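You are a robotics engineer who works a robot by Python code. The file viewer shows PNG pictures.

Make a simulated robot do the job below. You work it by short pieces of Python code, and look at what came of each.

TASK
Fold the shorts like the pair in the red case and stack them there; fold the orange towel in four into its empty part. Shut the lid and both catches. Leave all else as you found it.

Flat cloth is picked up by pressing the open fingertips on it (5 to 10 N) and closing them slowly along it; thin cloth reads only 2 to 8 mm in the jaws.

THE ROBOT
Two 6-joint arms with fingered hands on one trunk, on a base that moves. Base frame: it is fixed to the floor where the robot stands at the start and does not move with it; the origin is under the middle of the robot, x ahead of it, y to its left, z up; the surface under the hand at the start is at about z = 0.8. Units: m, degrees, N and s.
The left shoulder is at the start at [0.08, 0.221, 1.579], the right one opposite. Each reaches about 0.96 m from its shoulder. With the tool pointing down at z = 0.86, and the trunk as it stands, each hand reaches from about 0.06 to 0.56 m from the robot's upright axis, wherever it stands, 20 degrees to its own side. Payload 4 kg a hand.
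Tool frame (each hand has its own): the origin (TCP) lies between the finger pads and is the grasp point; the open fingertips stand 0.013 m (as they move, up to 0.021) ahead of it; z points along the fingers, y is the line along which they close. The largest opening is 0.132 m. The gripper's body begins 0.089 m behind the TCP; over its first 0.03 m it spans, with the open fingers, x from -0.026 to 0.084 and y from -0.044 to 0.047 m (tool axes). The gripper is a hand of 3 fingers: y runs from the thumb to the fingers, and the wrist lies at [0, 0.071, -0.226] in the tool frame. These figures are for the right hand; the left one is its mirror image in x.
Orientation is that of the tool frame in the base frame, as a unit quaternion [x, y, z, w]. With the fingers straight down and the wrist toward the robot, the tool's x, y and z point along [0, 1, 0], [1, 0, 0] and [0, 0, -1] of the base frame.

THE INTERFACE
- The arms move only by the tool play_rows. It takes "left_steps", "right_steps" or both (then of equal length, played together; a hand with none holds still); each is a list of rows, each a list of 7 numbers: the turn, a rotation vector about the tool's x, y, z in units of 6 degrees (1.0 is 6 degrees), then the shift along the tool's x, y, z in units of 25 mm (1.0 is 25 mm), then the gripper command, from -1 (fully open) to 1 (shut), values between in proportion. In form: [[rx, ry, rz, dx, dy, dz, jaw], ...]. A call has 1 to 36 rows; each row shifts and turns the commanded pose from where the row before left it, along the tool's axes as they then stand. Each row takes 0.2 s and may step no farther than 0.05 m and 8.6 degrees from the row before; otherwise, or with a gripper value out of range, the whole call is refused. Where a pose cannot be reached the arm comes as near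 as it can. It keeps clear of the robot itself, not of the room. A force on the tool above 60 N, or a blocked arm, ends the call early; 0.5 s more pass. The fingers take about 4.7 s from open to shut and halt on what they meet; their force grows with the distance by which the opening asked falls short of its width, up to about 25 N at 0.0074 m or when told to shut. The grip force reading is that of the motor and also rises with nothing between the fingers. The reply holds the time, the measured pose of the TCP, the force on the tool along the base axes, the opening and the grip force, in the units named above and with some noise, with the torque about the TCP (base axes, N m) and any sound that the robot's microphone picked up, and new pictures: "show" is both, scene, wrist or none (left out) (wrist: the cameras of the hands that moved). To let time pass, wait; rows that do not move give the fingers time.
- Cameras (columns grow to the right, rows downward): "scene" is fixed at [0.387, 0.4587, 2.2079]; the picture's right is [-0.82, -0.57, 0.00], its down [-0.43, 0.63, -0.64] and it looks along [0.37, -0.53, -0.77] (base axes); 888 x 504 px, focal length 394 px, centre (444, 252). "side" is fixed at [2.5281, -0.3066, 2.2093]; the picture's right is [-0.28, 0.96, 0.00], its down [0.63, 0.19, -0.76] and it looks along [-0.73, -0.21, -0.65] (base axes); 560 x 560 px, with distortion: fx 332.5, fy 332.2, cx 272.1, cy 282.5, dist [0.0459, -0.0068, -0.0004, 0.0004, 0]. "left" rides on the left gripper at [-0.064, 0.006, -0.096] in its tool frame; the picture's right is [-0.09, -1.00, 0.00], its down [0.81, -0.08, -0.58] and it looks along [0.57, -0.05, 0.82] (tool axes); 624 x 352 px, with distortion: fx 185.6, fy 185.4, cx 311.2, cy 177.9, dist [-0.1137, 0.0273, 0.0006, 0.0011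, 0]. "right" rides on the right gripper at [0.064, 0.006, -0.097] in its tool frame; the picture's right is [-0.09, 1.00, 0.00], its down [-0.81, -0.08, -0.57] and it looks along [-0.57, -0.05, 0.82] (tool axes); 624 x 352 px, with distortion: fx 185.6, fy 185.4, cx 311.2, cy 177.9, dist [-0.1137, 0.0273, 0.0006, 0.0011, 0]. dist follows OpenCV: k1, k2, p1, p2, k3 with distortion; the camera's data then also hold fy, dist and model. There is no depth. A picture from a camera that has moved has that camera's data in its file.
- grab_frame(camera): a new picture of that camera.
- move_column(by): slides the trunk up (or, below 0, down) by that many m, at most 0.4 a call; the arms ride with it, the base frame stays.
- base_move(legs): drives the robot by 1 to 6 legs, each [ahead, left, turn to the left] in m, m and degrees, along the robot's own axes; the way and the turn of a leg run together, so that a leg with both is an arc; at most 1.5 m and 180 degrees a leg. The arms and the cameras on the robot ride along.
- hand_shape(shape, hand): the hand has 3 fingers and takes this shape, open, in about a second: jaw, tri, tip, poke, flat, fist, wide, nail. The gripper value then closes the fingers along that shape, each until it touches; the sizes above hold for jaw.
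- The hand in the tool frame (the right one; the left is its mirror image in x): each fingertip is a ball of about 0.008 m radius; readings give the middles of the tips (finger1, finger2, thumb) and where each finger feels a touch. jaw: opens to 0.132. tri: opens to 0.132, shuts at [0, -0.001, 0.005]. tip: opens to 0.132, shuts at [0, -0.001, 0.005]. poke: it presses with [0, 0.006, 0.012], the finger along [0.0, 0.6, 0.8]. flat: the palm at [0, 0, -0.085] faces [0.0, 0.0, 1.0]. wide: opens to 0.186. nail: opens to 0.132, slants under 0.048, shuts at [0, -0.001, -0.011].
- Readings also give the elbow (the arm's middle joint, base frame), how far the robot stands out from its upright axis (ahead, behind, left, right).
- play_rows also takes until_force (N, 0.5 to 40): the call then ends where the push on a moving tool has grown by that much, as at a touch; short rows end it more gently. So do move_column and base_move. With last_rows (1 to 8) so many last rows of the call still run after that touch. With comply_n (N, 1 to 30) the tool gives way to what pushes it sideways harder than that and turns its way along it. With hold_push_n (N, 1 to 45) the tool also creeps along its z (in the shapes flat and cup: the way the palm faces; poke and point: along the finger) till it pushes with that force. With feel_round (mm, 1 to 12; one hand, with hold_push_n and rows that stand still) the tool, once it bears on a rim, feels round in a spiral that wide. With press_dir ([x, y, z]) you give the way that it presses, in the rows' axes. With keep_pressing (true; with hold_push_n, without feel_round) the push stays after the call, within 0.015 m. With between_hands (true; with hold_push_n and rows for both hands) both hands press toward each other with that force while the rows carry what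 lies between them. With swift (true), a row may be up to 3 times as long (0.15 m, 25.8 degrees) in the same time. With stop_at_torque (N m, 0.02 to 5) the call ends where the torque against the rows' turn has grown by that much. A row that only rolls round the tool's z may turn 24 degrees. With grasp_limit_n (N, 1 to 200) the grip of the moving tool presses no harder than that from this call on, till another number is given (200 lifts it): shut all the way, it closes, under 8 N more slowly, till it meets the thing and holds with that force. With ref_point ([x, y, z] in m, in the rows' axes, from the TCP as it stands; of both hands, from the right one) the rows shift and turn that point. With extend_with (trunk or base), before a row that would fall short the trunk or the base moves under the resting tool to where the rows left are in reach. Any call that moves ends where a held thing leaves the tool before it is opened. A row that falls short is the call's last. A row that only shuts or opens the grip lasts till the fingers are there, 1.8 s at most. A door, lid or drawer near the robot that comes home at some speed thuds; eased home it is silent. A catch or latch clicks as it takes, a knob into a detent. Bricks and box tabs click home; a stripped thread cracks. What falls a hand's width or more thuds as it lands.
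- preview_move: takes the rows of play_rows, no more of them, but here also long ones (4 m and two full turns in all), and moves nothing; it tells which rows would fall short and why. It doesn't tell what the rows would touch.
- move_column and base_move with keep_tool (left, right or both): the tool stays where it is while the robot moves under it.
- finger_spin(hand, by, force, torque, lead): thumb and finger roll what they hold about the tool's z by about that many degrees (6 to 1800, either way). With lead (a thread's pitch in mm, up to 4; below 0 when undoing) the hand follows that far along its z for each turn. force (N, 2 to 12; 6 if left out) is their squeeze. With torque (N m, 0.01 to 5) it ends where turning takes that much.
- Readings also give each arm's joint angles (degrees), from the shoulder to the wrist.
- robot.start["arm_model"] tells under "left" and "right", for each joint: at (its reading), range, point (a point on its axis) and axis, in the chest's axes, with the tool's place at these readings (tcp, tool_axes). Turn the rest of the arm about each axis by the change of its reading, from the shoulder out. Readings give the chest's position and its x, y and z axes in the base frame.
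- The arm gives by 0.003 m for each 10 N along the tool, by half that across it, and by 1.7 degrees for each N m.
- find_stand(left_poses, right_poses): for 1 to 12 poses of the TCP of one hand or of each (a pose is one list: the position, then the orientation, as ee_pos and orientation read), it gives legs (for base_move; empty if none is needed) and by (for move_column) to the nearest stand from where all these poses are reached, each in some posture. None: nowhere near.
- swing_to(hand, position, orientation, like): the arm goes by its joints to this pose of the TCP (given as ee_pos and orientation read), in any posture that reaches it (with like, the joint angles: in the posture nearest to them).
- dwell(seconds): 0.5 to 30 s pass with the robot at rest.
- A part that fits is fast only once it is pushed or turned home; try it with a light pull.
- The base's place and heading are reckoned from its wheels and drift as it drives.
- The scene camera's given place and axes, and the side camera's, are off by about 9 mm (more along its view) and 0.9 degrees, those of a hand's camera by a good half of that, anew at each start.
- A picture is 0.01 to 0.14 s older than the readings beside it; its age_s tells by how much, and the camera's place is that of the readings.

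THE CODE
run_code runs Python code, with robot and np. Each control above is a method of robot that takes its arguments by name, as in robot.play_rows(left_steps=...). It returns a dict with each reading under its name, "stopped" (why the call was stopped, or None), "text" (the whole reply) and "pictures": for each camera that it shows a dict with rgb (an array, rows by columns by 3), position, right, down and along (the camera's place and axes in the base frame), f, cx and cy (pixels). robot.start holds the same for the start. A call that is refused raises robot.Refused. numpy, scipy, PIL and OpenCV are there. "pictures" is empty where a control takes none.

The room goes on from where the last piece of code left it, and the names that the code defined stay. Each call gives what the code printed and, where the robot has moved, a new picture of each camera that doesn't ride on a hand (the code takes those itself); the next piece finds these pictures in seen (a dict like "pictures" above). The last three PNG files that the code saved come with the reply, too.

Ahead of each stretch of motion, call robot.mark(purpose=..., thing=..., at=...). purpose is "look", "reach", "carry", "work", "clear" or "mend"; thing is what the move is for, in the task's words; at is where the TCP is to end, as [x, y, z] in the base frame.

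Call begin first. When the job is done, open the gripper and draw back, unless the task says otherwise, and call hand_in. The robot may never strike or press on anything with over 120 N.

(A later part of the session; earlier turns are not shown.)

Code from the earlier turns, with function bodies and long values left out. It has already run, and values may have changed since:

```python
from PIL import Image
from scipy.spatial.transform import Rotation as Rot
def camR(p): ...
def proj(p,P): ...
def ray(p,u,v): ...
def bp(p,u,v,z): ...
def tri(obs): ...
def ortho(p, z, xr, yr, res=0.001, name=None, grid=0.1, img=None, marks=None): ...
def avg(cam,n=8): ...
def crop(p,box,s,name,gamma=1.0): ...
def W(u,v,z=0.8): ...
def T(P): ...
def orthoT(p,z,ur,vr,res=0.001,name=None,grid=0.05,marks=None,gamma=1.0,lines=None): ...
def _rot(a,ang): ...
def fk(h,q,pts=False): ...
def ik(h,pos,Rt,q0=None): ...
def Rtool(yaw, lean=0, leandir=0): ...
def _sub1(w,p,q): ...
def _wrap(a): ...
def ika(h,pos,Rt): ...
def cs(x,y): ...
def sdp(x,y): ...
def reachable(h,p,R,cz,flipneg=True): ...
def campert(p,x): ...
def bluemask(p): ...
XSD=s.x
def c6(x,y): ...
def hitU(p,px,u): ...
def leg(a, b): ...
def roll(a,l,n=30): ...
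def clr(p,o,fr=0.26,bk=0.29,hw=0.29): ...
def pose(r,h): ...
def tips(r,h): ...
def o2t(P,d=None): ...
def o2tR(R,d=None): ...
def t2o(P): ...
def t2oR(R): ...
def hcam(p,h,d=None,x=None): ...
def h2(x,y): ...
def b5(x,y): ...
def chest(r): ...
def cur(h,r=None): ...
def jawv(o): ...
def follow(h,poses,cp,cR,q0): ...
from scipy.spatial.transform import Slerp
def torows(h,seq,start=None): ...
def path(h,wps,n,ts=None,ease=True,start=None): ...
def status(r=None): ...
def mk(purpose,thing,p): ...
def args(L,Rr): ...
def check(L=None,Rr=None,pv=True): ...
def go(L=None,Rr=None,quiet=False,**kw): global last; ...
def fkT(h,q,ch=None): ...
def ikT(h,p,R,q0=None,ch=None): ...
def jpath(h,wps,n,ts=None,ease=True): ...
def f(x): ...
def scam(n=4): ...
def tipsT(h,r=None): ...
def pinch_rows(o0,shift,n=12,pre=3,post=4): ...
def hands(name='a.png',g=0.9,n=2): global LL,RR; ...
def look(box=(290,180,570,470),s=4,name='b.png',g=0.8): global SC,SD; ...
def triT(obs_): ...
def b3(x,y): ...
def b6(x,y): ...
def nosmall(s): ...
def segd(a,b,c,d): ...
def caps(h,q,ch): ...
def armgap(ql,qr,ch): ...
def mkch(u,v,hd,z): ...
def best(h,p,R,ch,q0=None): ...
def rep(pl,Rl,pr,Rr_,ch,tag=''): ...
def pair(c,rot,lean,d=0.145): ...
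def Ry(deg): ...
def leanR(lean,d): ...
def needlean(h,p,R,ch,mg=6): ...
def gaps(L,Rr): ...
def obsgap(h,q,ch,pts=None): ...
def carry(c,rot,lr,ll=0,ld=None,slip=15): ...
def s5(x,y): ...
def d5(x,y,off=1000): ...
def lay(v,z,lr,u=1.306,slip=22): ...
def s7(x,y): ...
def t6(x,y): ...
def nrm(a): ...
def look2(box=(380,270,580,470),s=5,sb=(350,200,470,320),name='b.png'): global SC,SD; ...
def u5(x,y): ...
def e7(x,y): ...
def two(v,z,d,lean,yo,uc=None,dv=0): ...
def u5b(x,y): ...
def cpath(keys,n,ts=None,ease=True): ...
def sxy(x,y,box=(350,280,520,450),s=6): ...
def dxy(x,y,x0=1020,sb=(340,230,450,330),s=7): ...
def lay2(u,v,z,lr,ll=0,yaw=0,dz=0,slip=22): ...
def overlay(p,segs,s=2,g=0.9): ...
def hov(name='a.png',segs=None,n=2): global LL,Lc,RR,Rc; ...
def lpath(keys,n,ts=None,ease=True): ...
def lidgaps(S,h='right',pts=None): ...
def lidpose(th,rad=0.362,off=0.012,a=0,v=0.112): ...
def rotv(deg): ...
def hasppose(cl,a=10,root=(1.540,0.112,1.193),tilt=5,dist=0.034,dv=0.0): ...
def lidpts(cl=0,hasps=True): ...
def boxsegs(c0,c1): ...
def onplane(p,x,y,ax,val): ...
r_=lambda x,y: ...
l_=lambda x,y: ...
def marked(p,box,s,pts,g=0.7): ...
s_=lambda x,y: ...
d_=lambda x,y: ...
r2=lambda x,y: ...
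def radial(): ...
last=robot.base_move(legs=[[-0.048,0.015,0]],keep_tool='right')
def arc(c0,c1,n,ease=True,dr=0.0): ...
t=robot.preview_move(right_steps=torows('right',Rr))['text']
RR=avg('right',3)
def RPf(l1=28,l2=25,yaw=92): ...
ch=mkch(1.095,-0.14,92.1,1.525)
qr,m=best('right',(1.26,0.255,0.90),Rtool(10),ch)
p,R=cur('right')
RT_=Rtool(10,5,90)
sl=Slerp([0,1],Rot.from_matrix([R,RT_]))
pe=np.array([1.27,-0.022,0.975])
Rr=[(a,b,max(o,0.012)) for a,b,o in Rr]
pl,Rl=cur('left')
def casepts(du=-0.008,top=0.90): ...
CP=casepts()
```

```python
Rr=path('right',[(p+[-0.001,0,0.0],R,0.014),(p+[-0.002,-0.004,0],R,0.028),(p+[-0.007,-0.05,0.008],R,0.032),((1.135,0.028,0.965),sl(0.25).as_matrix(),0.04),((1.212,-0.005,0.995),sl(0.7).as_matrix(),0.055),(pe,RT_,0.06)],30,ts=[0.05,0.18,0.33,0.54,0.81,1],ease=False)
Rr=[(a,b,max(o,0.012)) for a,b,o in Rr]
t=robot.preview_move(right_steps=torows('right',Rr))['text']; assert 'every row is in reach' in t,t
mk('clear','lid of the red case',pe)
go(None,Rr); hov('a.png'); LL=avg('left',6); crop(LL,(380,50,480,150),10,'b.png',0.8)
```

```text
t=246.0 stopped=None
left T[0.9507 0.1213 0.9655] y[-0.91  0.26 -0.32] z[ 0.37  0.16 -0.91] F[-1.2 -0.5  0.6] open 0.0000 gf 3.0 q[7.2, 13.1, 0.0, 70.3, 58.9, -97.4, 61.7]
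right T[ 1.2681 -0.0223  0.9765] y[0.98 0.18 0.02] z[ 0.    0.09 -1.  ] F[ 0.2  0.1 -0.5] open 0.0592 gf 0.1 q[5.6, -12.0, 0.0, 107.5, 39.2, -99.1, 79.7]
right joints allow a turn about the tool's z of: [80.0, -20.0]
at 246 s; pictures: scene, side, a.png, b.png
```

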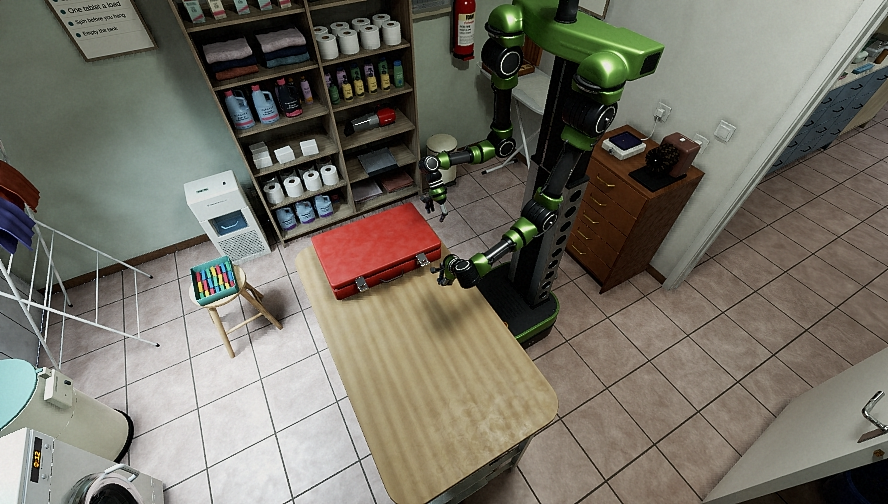

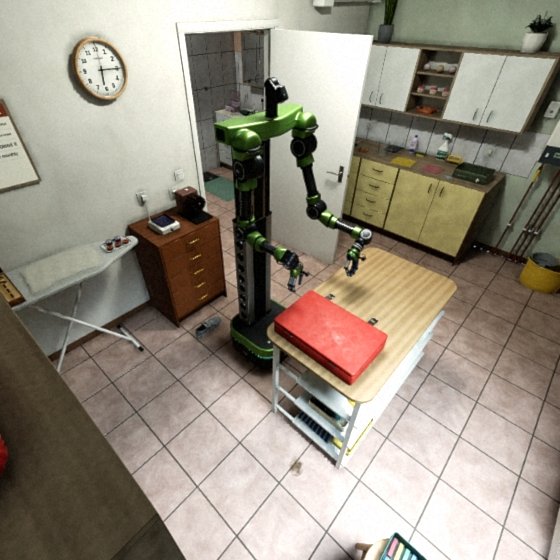

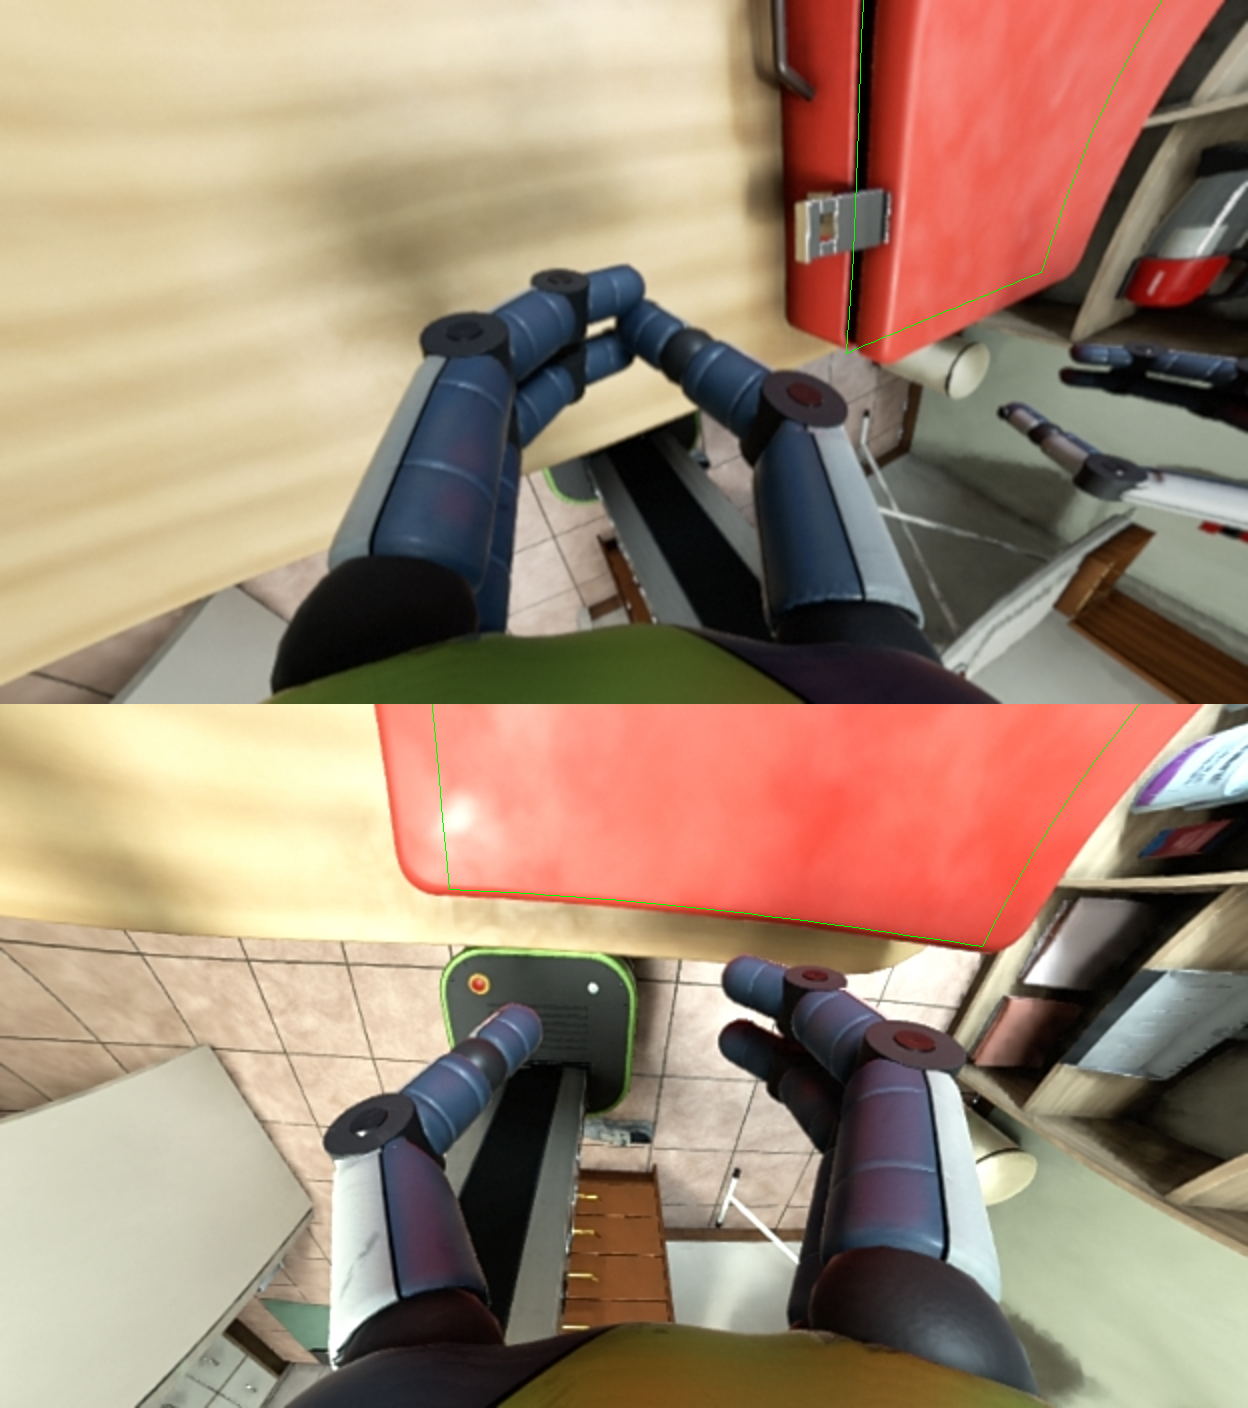

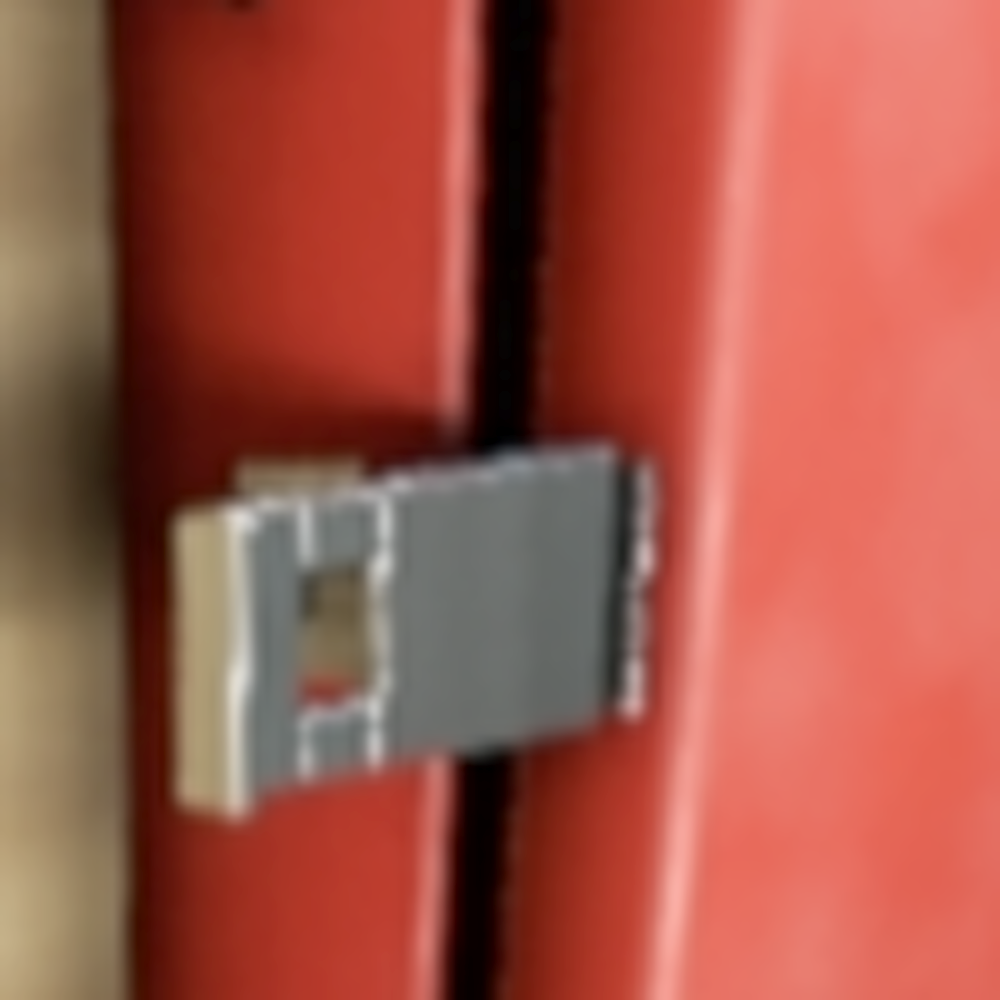

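```python
Lc=hcam(LL,'left'); l_=lambda x,y: sxy(x,y,(380,50,480,150),10)
print('rim',onplane(Lc,*l_(470,250),2,0.865).round(4),'foot',onplane(Lc,*l_(120,250),2,0.801).round(4))
uf=1.166
for nm,xy in [('rim',(478,250)),('lid lower',(548,250)),('lid top',(735,250)),('root far',(612,447)),('root near',(600,718)),('mount top',(648,470))]:
    print(nm,onplane(Lc,*l_(*xy),0,uf-(0.003 if 'root' in nm else 0)).round(4))
vf=onplane(Lc,*l_(612,447),0,uf-0.003)[1]; vn=onplane(Lc,*l_(600,718),0,uf-0.003)[1]
for nm,xy,v in [('slot in',(385,490),vf),('slot out',(305,500),vf),('lip top',(235,515),vf),('end',(178,515),vf),('slot in n',(378,762),vn),('slot out n',(308,778),vn),('lip top n',(235,815),vn),('end n',(180,805),vn)]:
    print(nm,onplane(Lc,*l_(*xy),1,v).round(4))
cp,cR=chest(last); hd=np.degrees(np.arctan2(cR[1,0],cR[0,0]))
legs=[leg((cp[0],cp[1],hd),(1.095,-0.138,hd))]; print(legs)
mk('reach','catches of the red case',cur('right')[0]+[-0.005,0.28,0])
last=robot.base_move(legs=legs); print(last['stopped'])
mk('reach','lid of the red case',cur('right')[0]+[0,0,-0.05])
last=robot.move_column(by=-0.05); status(); print(chest(last)[0])
hov('a.png'); LL=avg('left',6)
```

```text
rim [1.1649 0.1626 0.865 ] foot [1.1615 0.1697 0.801 ]
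rim [1.166  0.1625 0.8654]
lid lower [1.166  0.1614 0.8762]
lid top [1.166  0.1588 0.9019]
root far [1.163  0.1365 0.8895]
root near [1.163  0.1011 0.8907]
mount top [1.166  0.1332 0.8927]
slot in [1.1245 0.1365 0.887 ]
slot out [1.1161 0.1365 0.8821]
lip top [1.1041 0.1365 0.8825]
end [1.1038 0.1365 0.8733]
slot in n [1.1284 0.1011 0.8838]
slot out n [1.1171 0.1011 0.8825]
lip top n [1.0982 0.1011 0.8885]
end n [1.0981 0.1011 0.8792]
[[0.28096250578123855, -0.00486339206353325, 0.0]]
None
t=249.9 stopped=None
left T[0.9453 0.4001 0.916 ] y[-0.91  0.26 -0.32] z[ 0.37  0.16 -0.91] F[-1.3  0.3  1.7] open 0.0000 gf 2.5 q[7.2, 13.2, 0.0, 70.3, 58.9, -97.3, 61.8]
right T[1.2625 0.2569 0.9274] y[0.98 0.18 0.02] z[ 0.01  0.09 -1.  ] F[0.1 0.6 0.1] open 0.0592 gf 0.0 q[5.5, -12.0, 0.0, 107.6, 39.1, -99.1, 79.8]

[ 1.09491338 -0.14056982  1.5336    ]
at 250 s; pictures: scene, side, a.png
```

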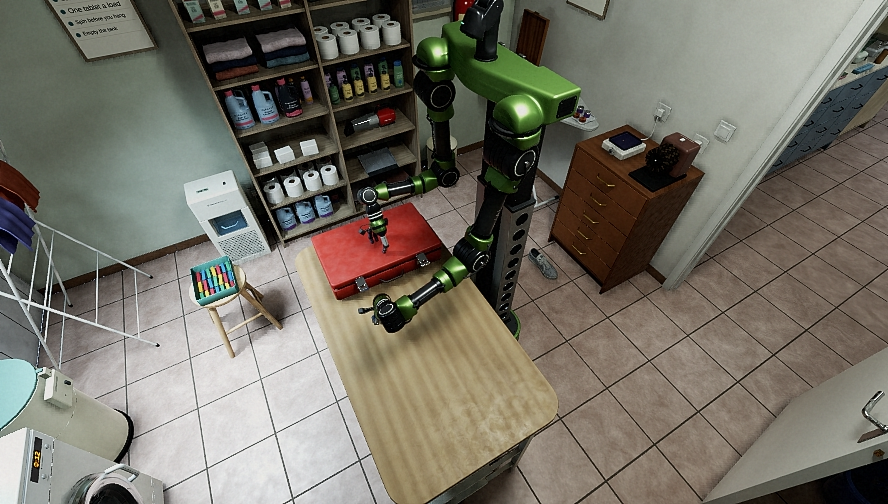

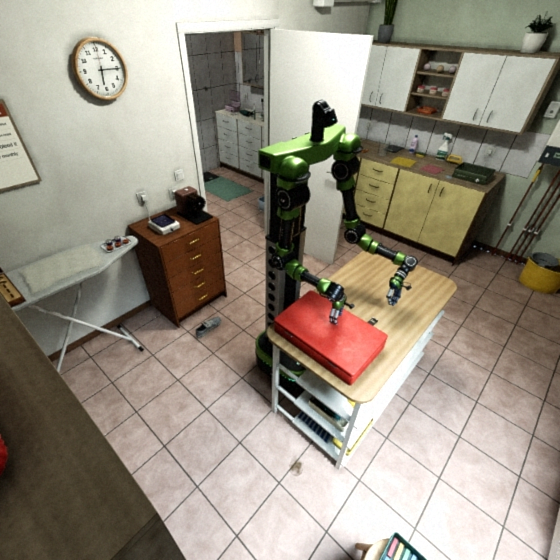

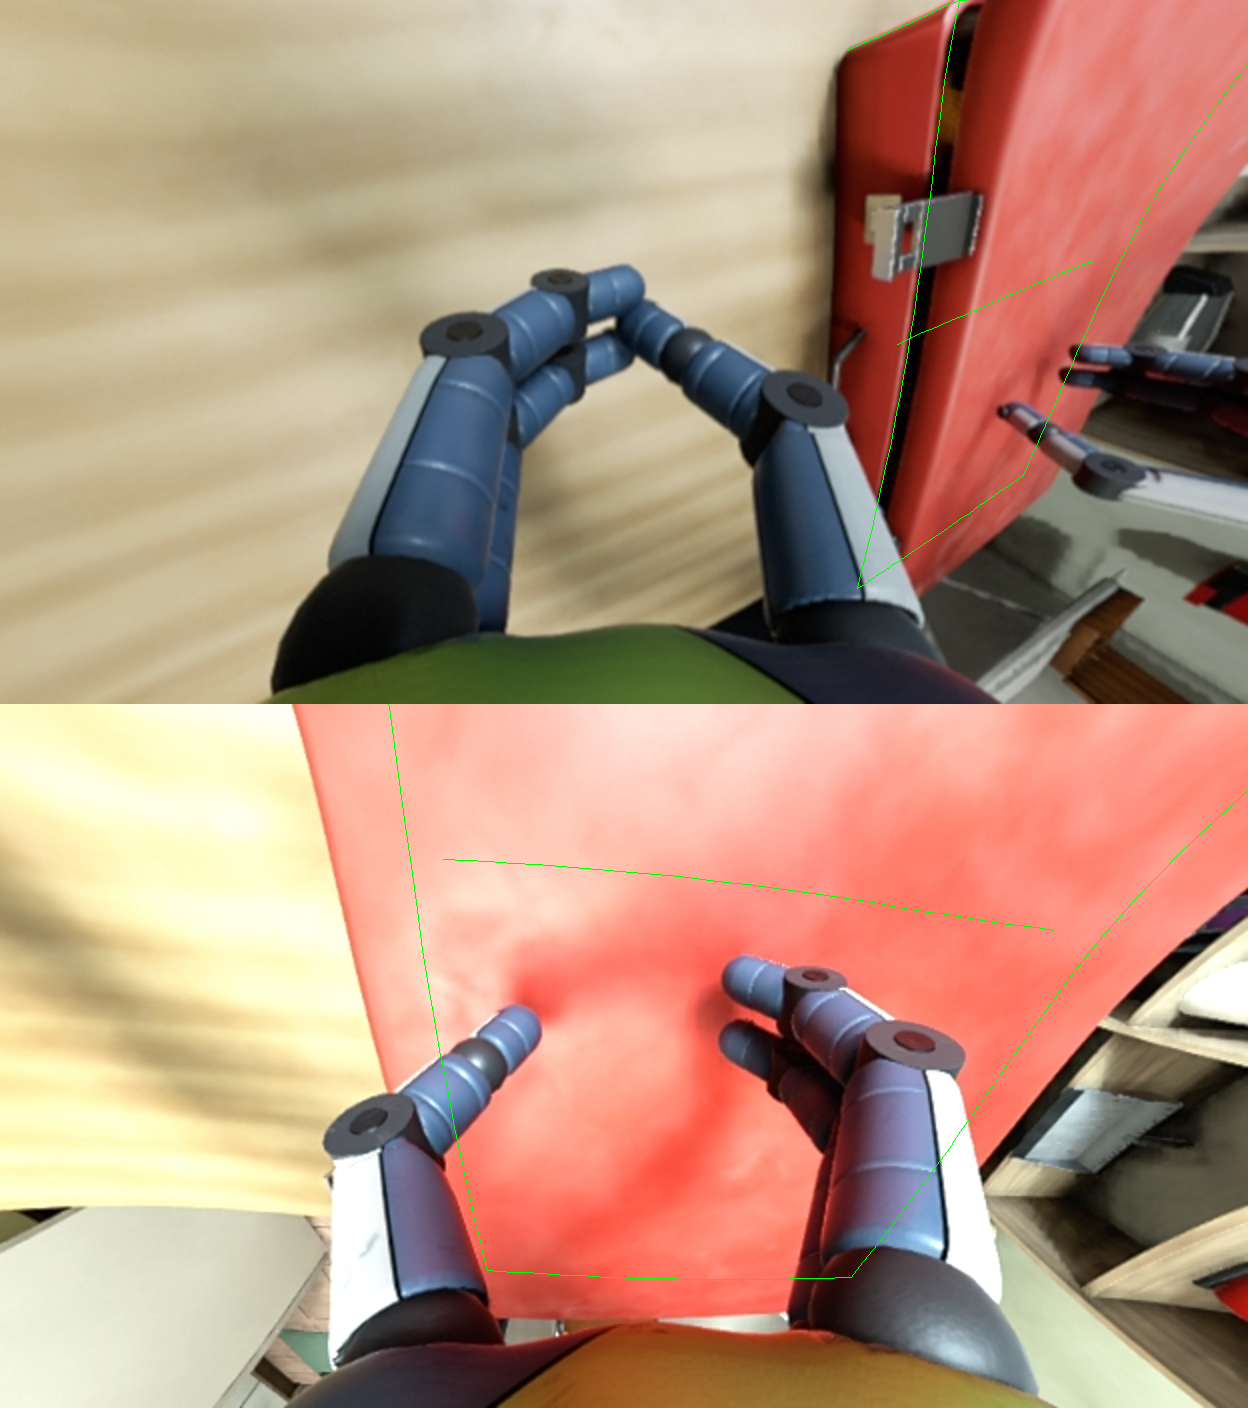

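```python
crop(LL,(410,60,510,160),8,'c.png',0.8); LL0=LL
mk('work','lid of the red case',(1.2625,0.257,0.902))
last=robot.play_rows(right_steps=[[0,0,0,0,0,0,jawv(0.06)]]*8,hold_push_n=25,keep_pressing=True); status()
hov('a.png'); LL=avg('left',6); crop(LL,(410,60,510,160),8,'b.png',0.8); crop(LL0,(410,60,510,160),8,'c.png',0.8)
```

```text
t=251.7 stopped=None
left T[0.9448 0.399  0.9159] y[-0.91  0.26 -0.32] z[ 0.37  0.16 -0.91] F[-1.4 -0.2  1.3] open 0.0000 gf 2.2 q[7.1, 13.5, 0.0, 69.6, 58.9, -97.1, 61.5]
right T[1.2617 0.258  0.9115] y[0.98 0.18 0.01] z[-0.    0.08 -1.  ] F[ 1.3 -5.9 23.6] open 0.0598 gf 0.1 q[5.8, -11.1, 0.0, 103.8, 39.4, -97.4, 77.8]
left_mean force: [-1.23, 0.66, 1.5]
right_mean force: [-0.5, -2.16, 10.57]
right_still pressing with: 25
right_touch: [-, [-0.016, 0.0393, 0.0136], [-0.005, -0.0435, 0.0135]]
right joints allow a turn about the tool's z of: [80.0, -30.0]
heard: click
at 252 s; pictures: scene, side, a.png, b.png, c.png
```

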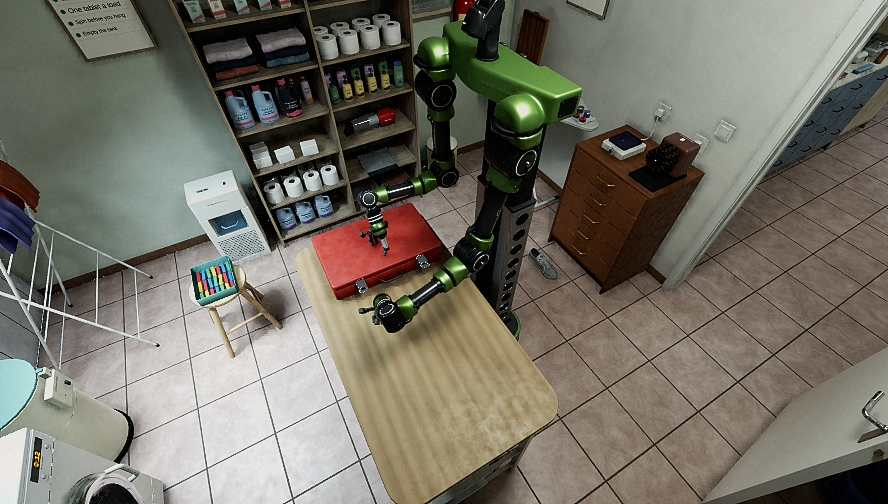

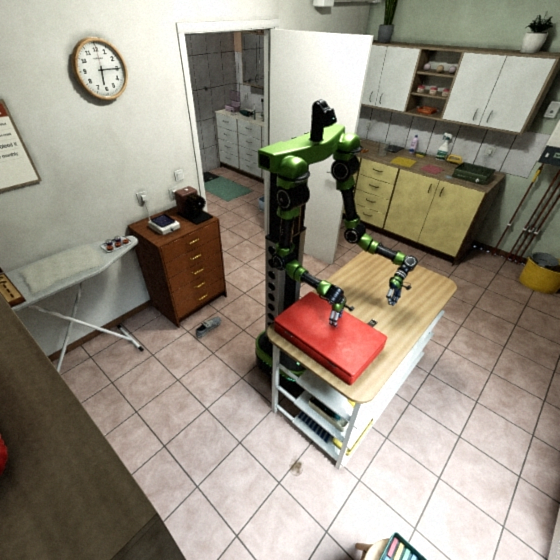

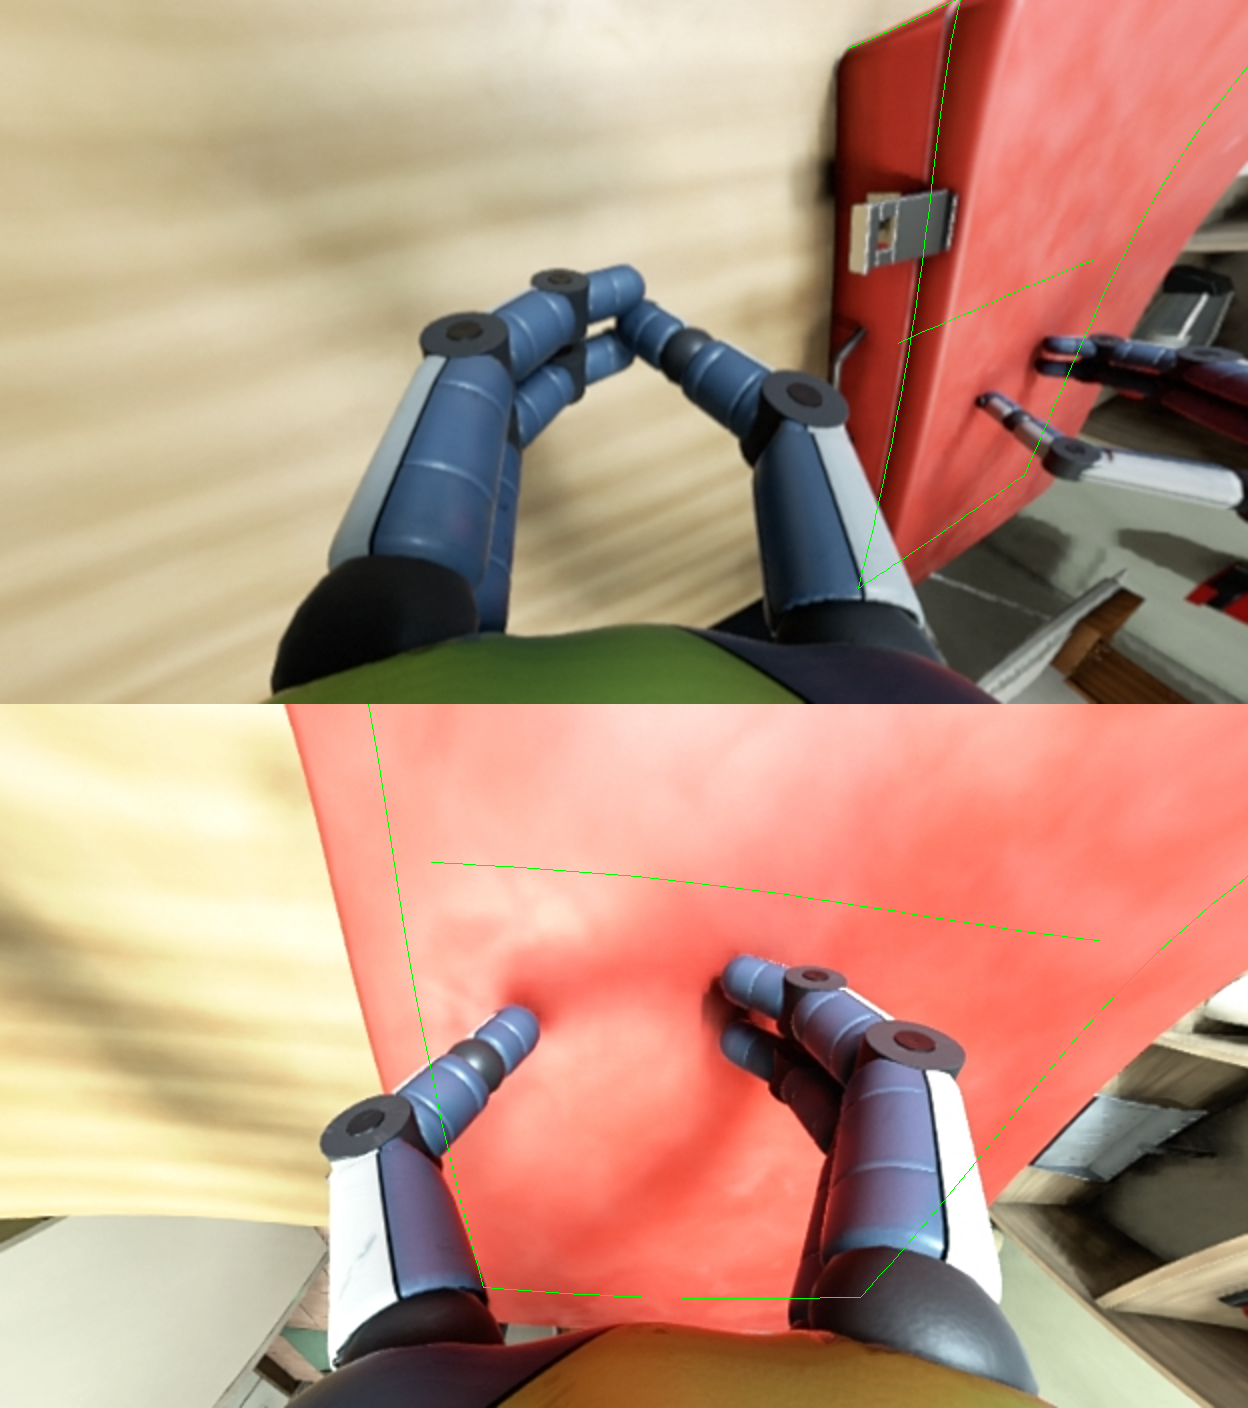

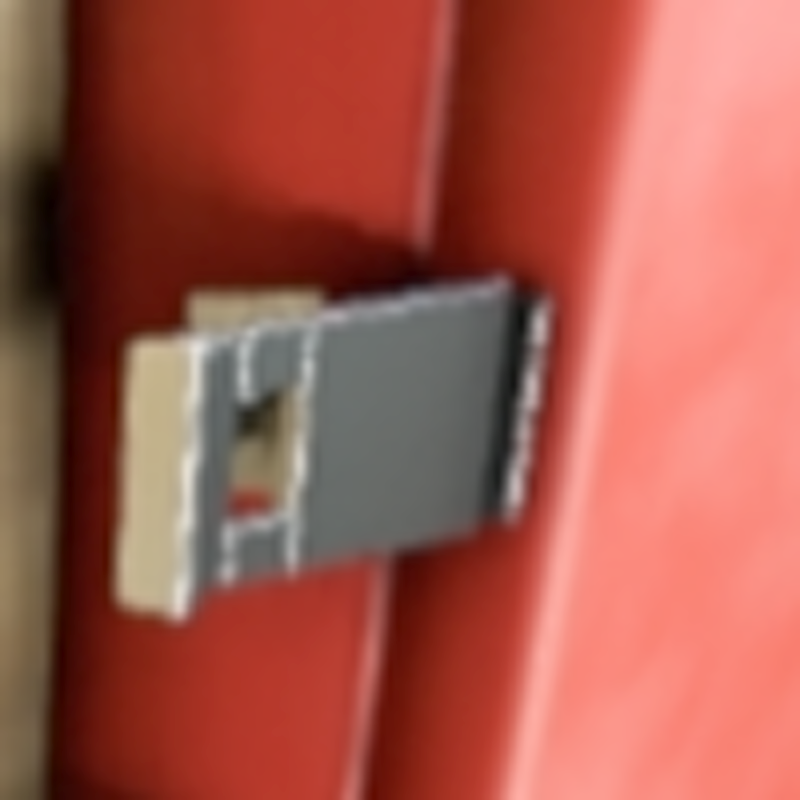

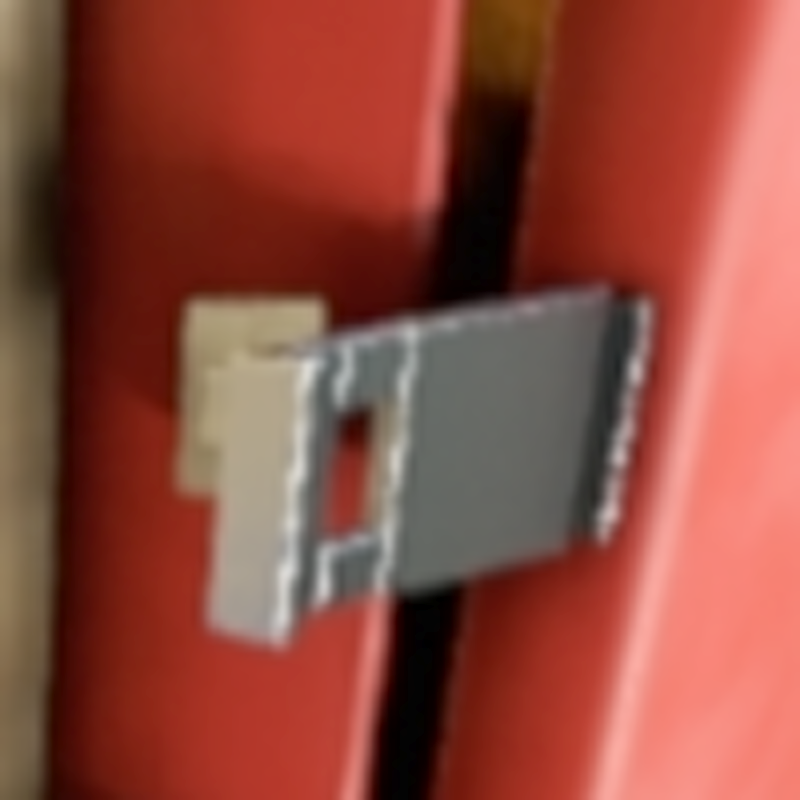

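```python
Lc=hcam(LL,'left'); l_=lambda x,y: sxy(x,y,(410,60,510,160),8)
print('rim',onplane(Lc,*l_(430,200),2,0.865).round(4),onplane(Lc,*l_(362,750),2,0.865).round(4),'foot',onplane(Lc,*l_(68,100),2,0.801).round(4),onplane(Lc,*l_(52,700),2,0.801).round(4))
uf=1.168
for nm,xy,du in [('seam',(432,200),0),('lid top',(615,200),0),('root far',(510,282),-0.003),('root near',(485,525),-0.003),('mount top',(545,300),-0.001),('plate lo',(190,295),-0.001),('plate hi',(325,292),-0.001),('staple far',(245,352),-0.010)]:
    print(nm,onplane(Lc,*l_(*xy),0,uf+du).round(4))
vf=onplane(Lc,*l_(510,282),0,uf-0.003)[1]; vn=onplane(Lc,*l_(485,525),0,uf-0.003)[1]
for nm,xy,v in [('slot in',(315,318),vf),('slot out',(245,330),vf),('lip top',(198,342),vf),('end',(130,342),vf),('slot in n',(293,572),vn),('slot out n',(228,585),vn),('lip top n',(180,618),vn),('end n',(117,605),vn)]:
    print(nm,onplane(Lc,*l_(*xy),1,v).round(4))
SC=scam(8); SD=campert(avg('side',8),XSD)
crop(SC,(345,245,440,305),14,'b.png',0.7)
print(tipsT('right'))
```

```text
rim [1.1622 0.4244 0.865 ] [1.1625 0.3371 0.865 ] foot [1.1597 0.4454 0.801 ] [1.1601 0.3322 0.801 ]
seam [1.168  0.4239 0.8618]
lid top [1.168  0.4223 0.8865]
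root far [1.165  0.4122 0.8762]
root near [1.165  0.3768 0.8778]
mount top [1.167  0.4094 0.8803]
plate lo [1.167  0.4106 0.8218]
plate hi [1.167  0.4108 0.8468]
staple far [1.158  0.4025 0.8397]
slot in [1.1289 0.4122 0.8712]
slot out [1.1174 0.4122 0.8689]
lip top [1.1066 0.4122 0.8699]
end [1.1055 0.4122 0.86  ]
slot in n [1.1266 0.3768 0.8731]
slot out n [1.1157 0.3768 0.8706]
lip top n [1.0983 0.3768 0.8763]
end n [1.0986 0.3768 0.8657]
[array([1.29577515, 0.27681317, 0.90802788]), array([1.30176027, 0.25424261, 0.90561994]), array([1.2232295 , 0.2516186 , 0.90709367])]
at 252 s; pictures: b.png
```

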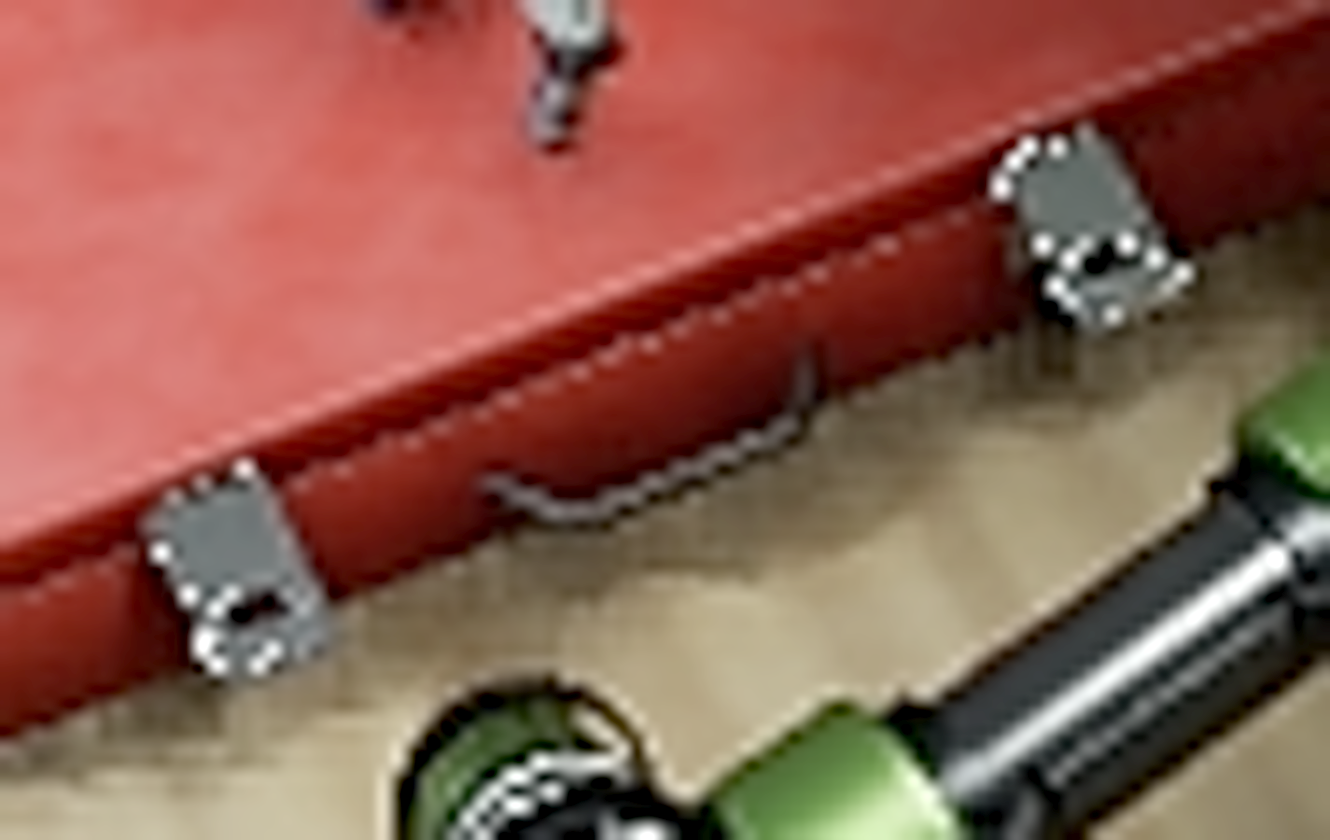

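```python
RP=RPf(28,25,92)
TB=np.array([[-0.012,0.008,0.005],[0.012,0.008,0.005],[0,-0.009,0.004]])
B=TB@RP.T; k=int(np.argmax(B[:,0])); print(B.round(4),k)
def hb(root,th,rad,extra=0.0,dv=0.008):
    t=np.radians(th); d=np.array([-np.cos(t),0,-np.sin(t)]); n=np.array([-np.sin(t),0,np.cos(t)])
    return np.array(root)+rad*d+(0.0098+extra)*n+[0,dv,0]-B[k]
root=(1.158,0.396,0.879)
pl,Rl=cur('left'); sl=Slerp([0,1],Rot.from_matrix([Rl,RP]))
L=path('left',[((1.02,0.40,0.935),sl(0.6).as_matrix(),0),(hb(root,11,0.05,0.036),RP,0),(hb(root,11,0.045,0.008),RP,0),(hb(root,30,0.045),RP,0),(hb(root,48,0.047),RP,0),(hb(root,62,0.050),RP,0)],30,ts=[0.3,0.6,0.72,0.83,0.92,1])
check(L,None); pr,Rr0=cur('right'); print(gaps(L,[(pr,Rr0,0)]*len(L)))
CP=casepts(-0.008,0.898); print(lidgaps(L,'left',CP))
L2=[(hb(root,th,0.05+0.002*(th-62)/28),RP,0) for th in np.linspace(62,90,8)[1:]]
print(lidgaps(L+L2,'left',CP)[-7:]); print((L2[-1][0]+B).round(4))
```

```text
[[ 0.0127  0.0072  0.0045]
 [-0.0085  0.0112 -0.006 ]
 [ 0.0022 -0.0067 -0.0069]] 0
left margin [17, 16, 15, 14, 13, 12, 11, 10, 10, 9, 10, 10, 11, 12, 13, 15, 16, 18, 19, 21, 23, 24, 26, 27, 28, 29, 30, 31, 31, 32] maxstep mm 11 deg 6.5 dq 5.0 qend [-19.  20.   0.  51.  27. -83.  -4.]
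every row is in reach
[258, 253, 247, 241, 234, 227, 220, 213, 206, 199, 191, 183, 172, 159, 146, 136, 128, 123, 120, 118, 118, 118, 119, 119, 117, 116, 114, 113, 111, 110]
[183, 179, 174, 169, 163, 157, 151, 144, 137, 130, 122, 113, 103, 93, 83, 75, 68, 62, 57, 53, 51, 49, 48, 47, 46, 44, 41, 39, 37, 36]
[33, 30, 27, 25, 22, 19, 15]
[[1.1482 0.404  0.827 ]
 [1.127  0.408  0.8164]
 [1.1377 0.3901 0.8156]]
at 252 s; pictures: scene, side
```

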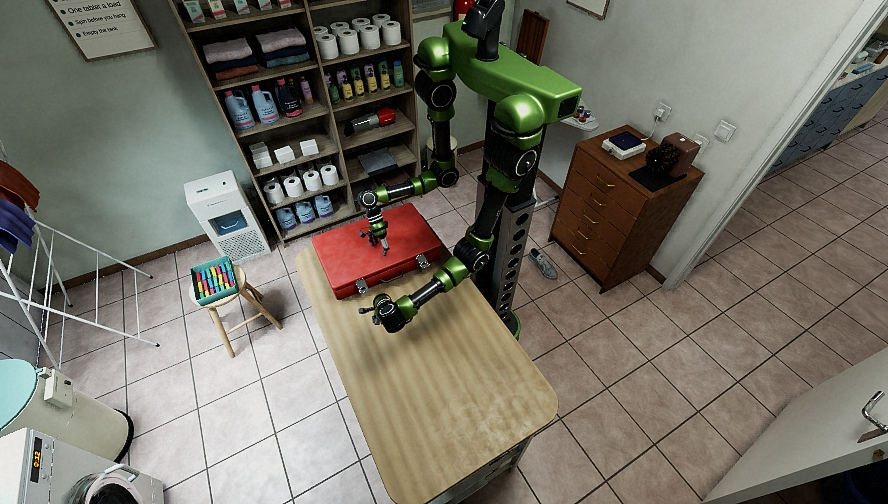

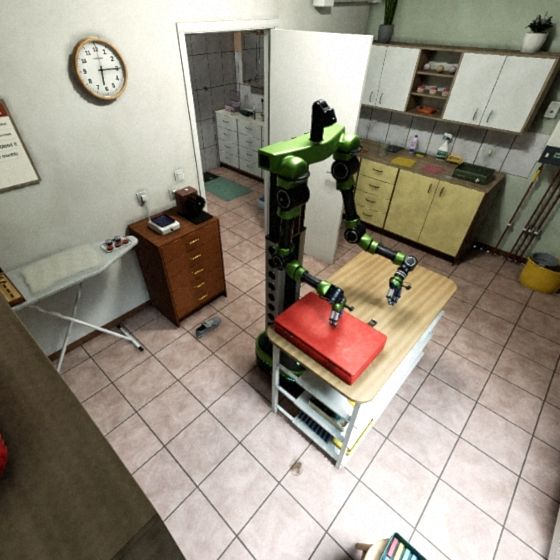

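```python
L=path('left',[((1.025,0.40,0.93),sl(0.6).as_matrix(),0),(hb(root,11,0.047,0.028),RP,0)],18,ts=[0.55,1])
check(L,None)
mk('reach','far catch of the red case',L[-1][0])
go(L,None)
def haspsegs(root,th):
    t=np.radians(th); d=np.array([-np.cos(t),0,-np.sin(t)]); r=np.array(root); w=np.array([0,0.017,0])
    return [(r-w,r+w),(r-w,r-w+0.063*d),(r+w,r+w+0.063*d),(r-w+0.063*d,r+w+0.063*d)]
LL=avg('left',4); Lc=hcam(LL,'left'); Image.fromarray(overlay(Lc,haspsegs(root,11),3)).save('a.png')
```

```text
left margin [17, 16, 15, 14, 13, 12, 11, 11, 11, 11, 11, 12, 13, 14, 15, 16, 17, 18] maxstep mm 10 deg 6.5 dq 5.0 qend [-16.  14.   0.  70.  26. -97.   1.]
every row is in reach
t=256.7 stopped=None
left T[1.0924 0.3981 0.902 ] y[-0.03  0.91  0.41] z[ 0.47  0.38 -0.8 ] F[-2.3 -0.4  1.3] open 0.0000 gf 2.9 q[-16.2, 13.9, 0.0, 71.0, 26.6, -96.8, 0.9]
right T[1.2615 0.2581 0.9119] y[0.98 0.18 0.01] z[-0.    0.08 -1.  ] F[-1.4 -6.  24.4] open 0.0595 gf 0.0 q[5.6, -11.0, 0.0, 103.8, 39.3, -97.5, 78.0]
right_still pressing with: 25
right_touch: [-, [-0.0164, 0.0392, 0.014], [-0.0053, -0.0434, 0.0142]]
left joints allow a turn about the tool's z of: [170.0, -160.0]
at 257 s; pictures: scene, side, a.png
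```

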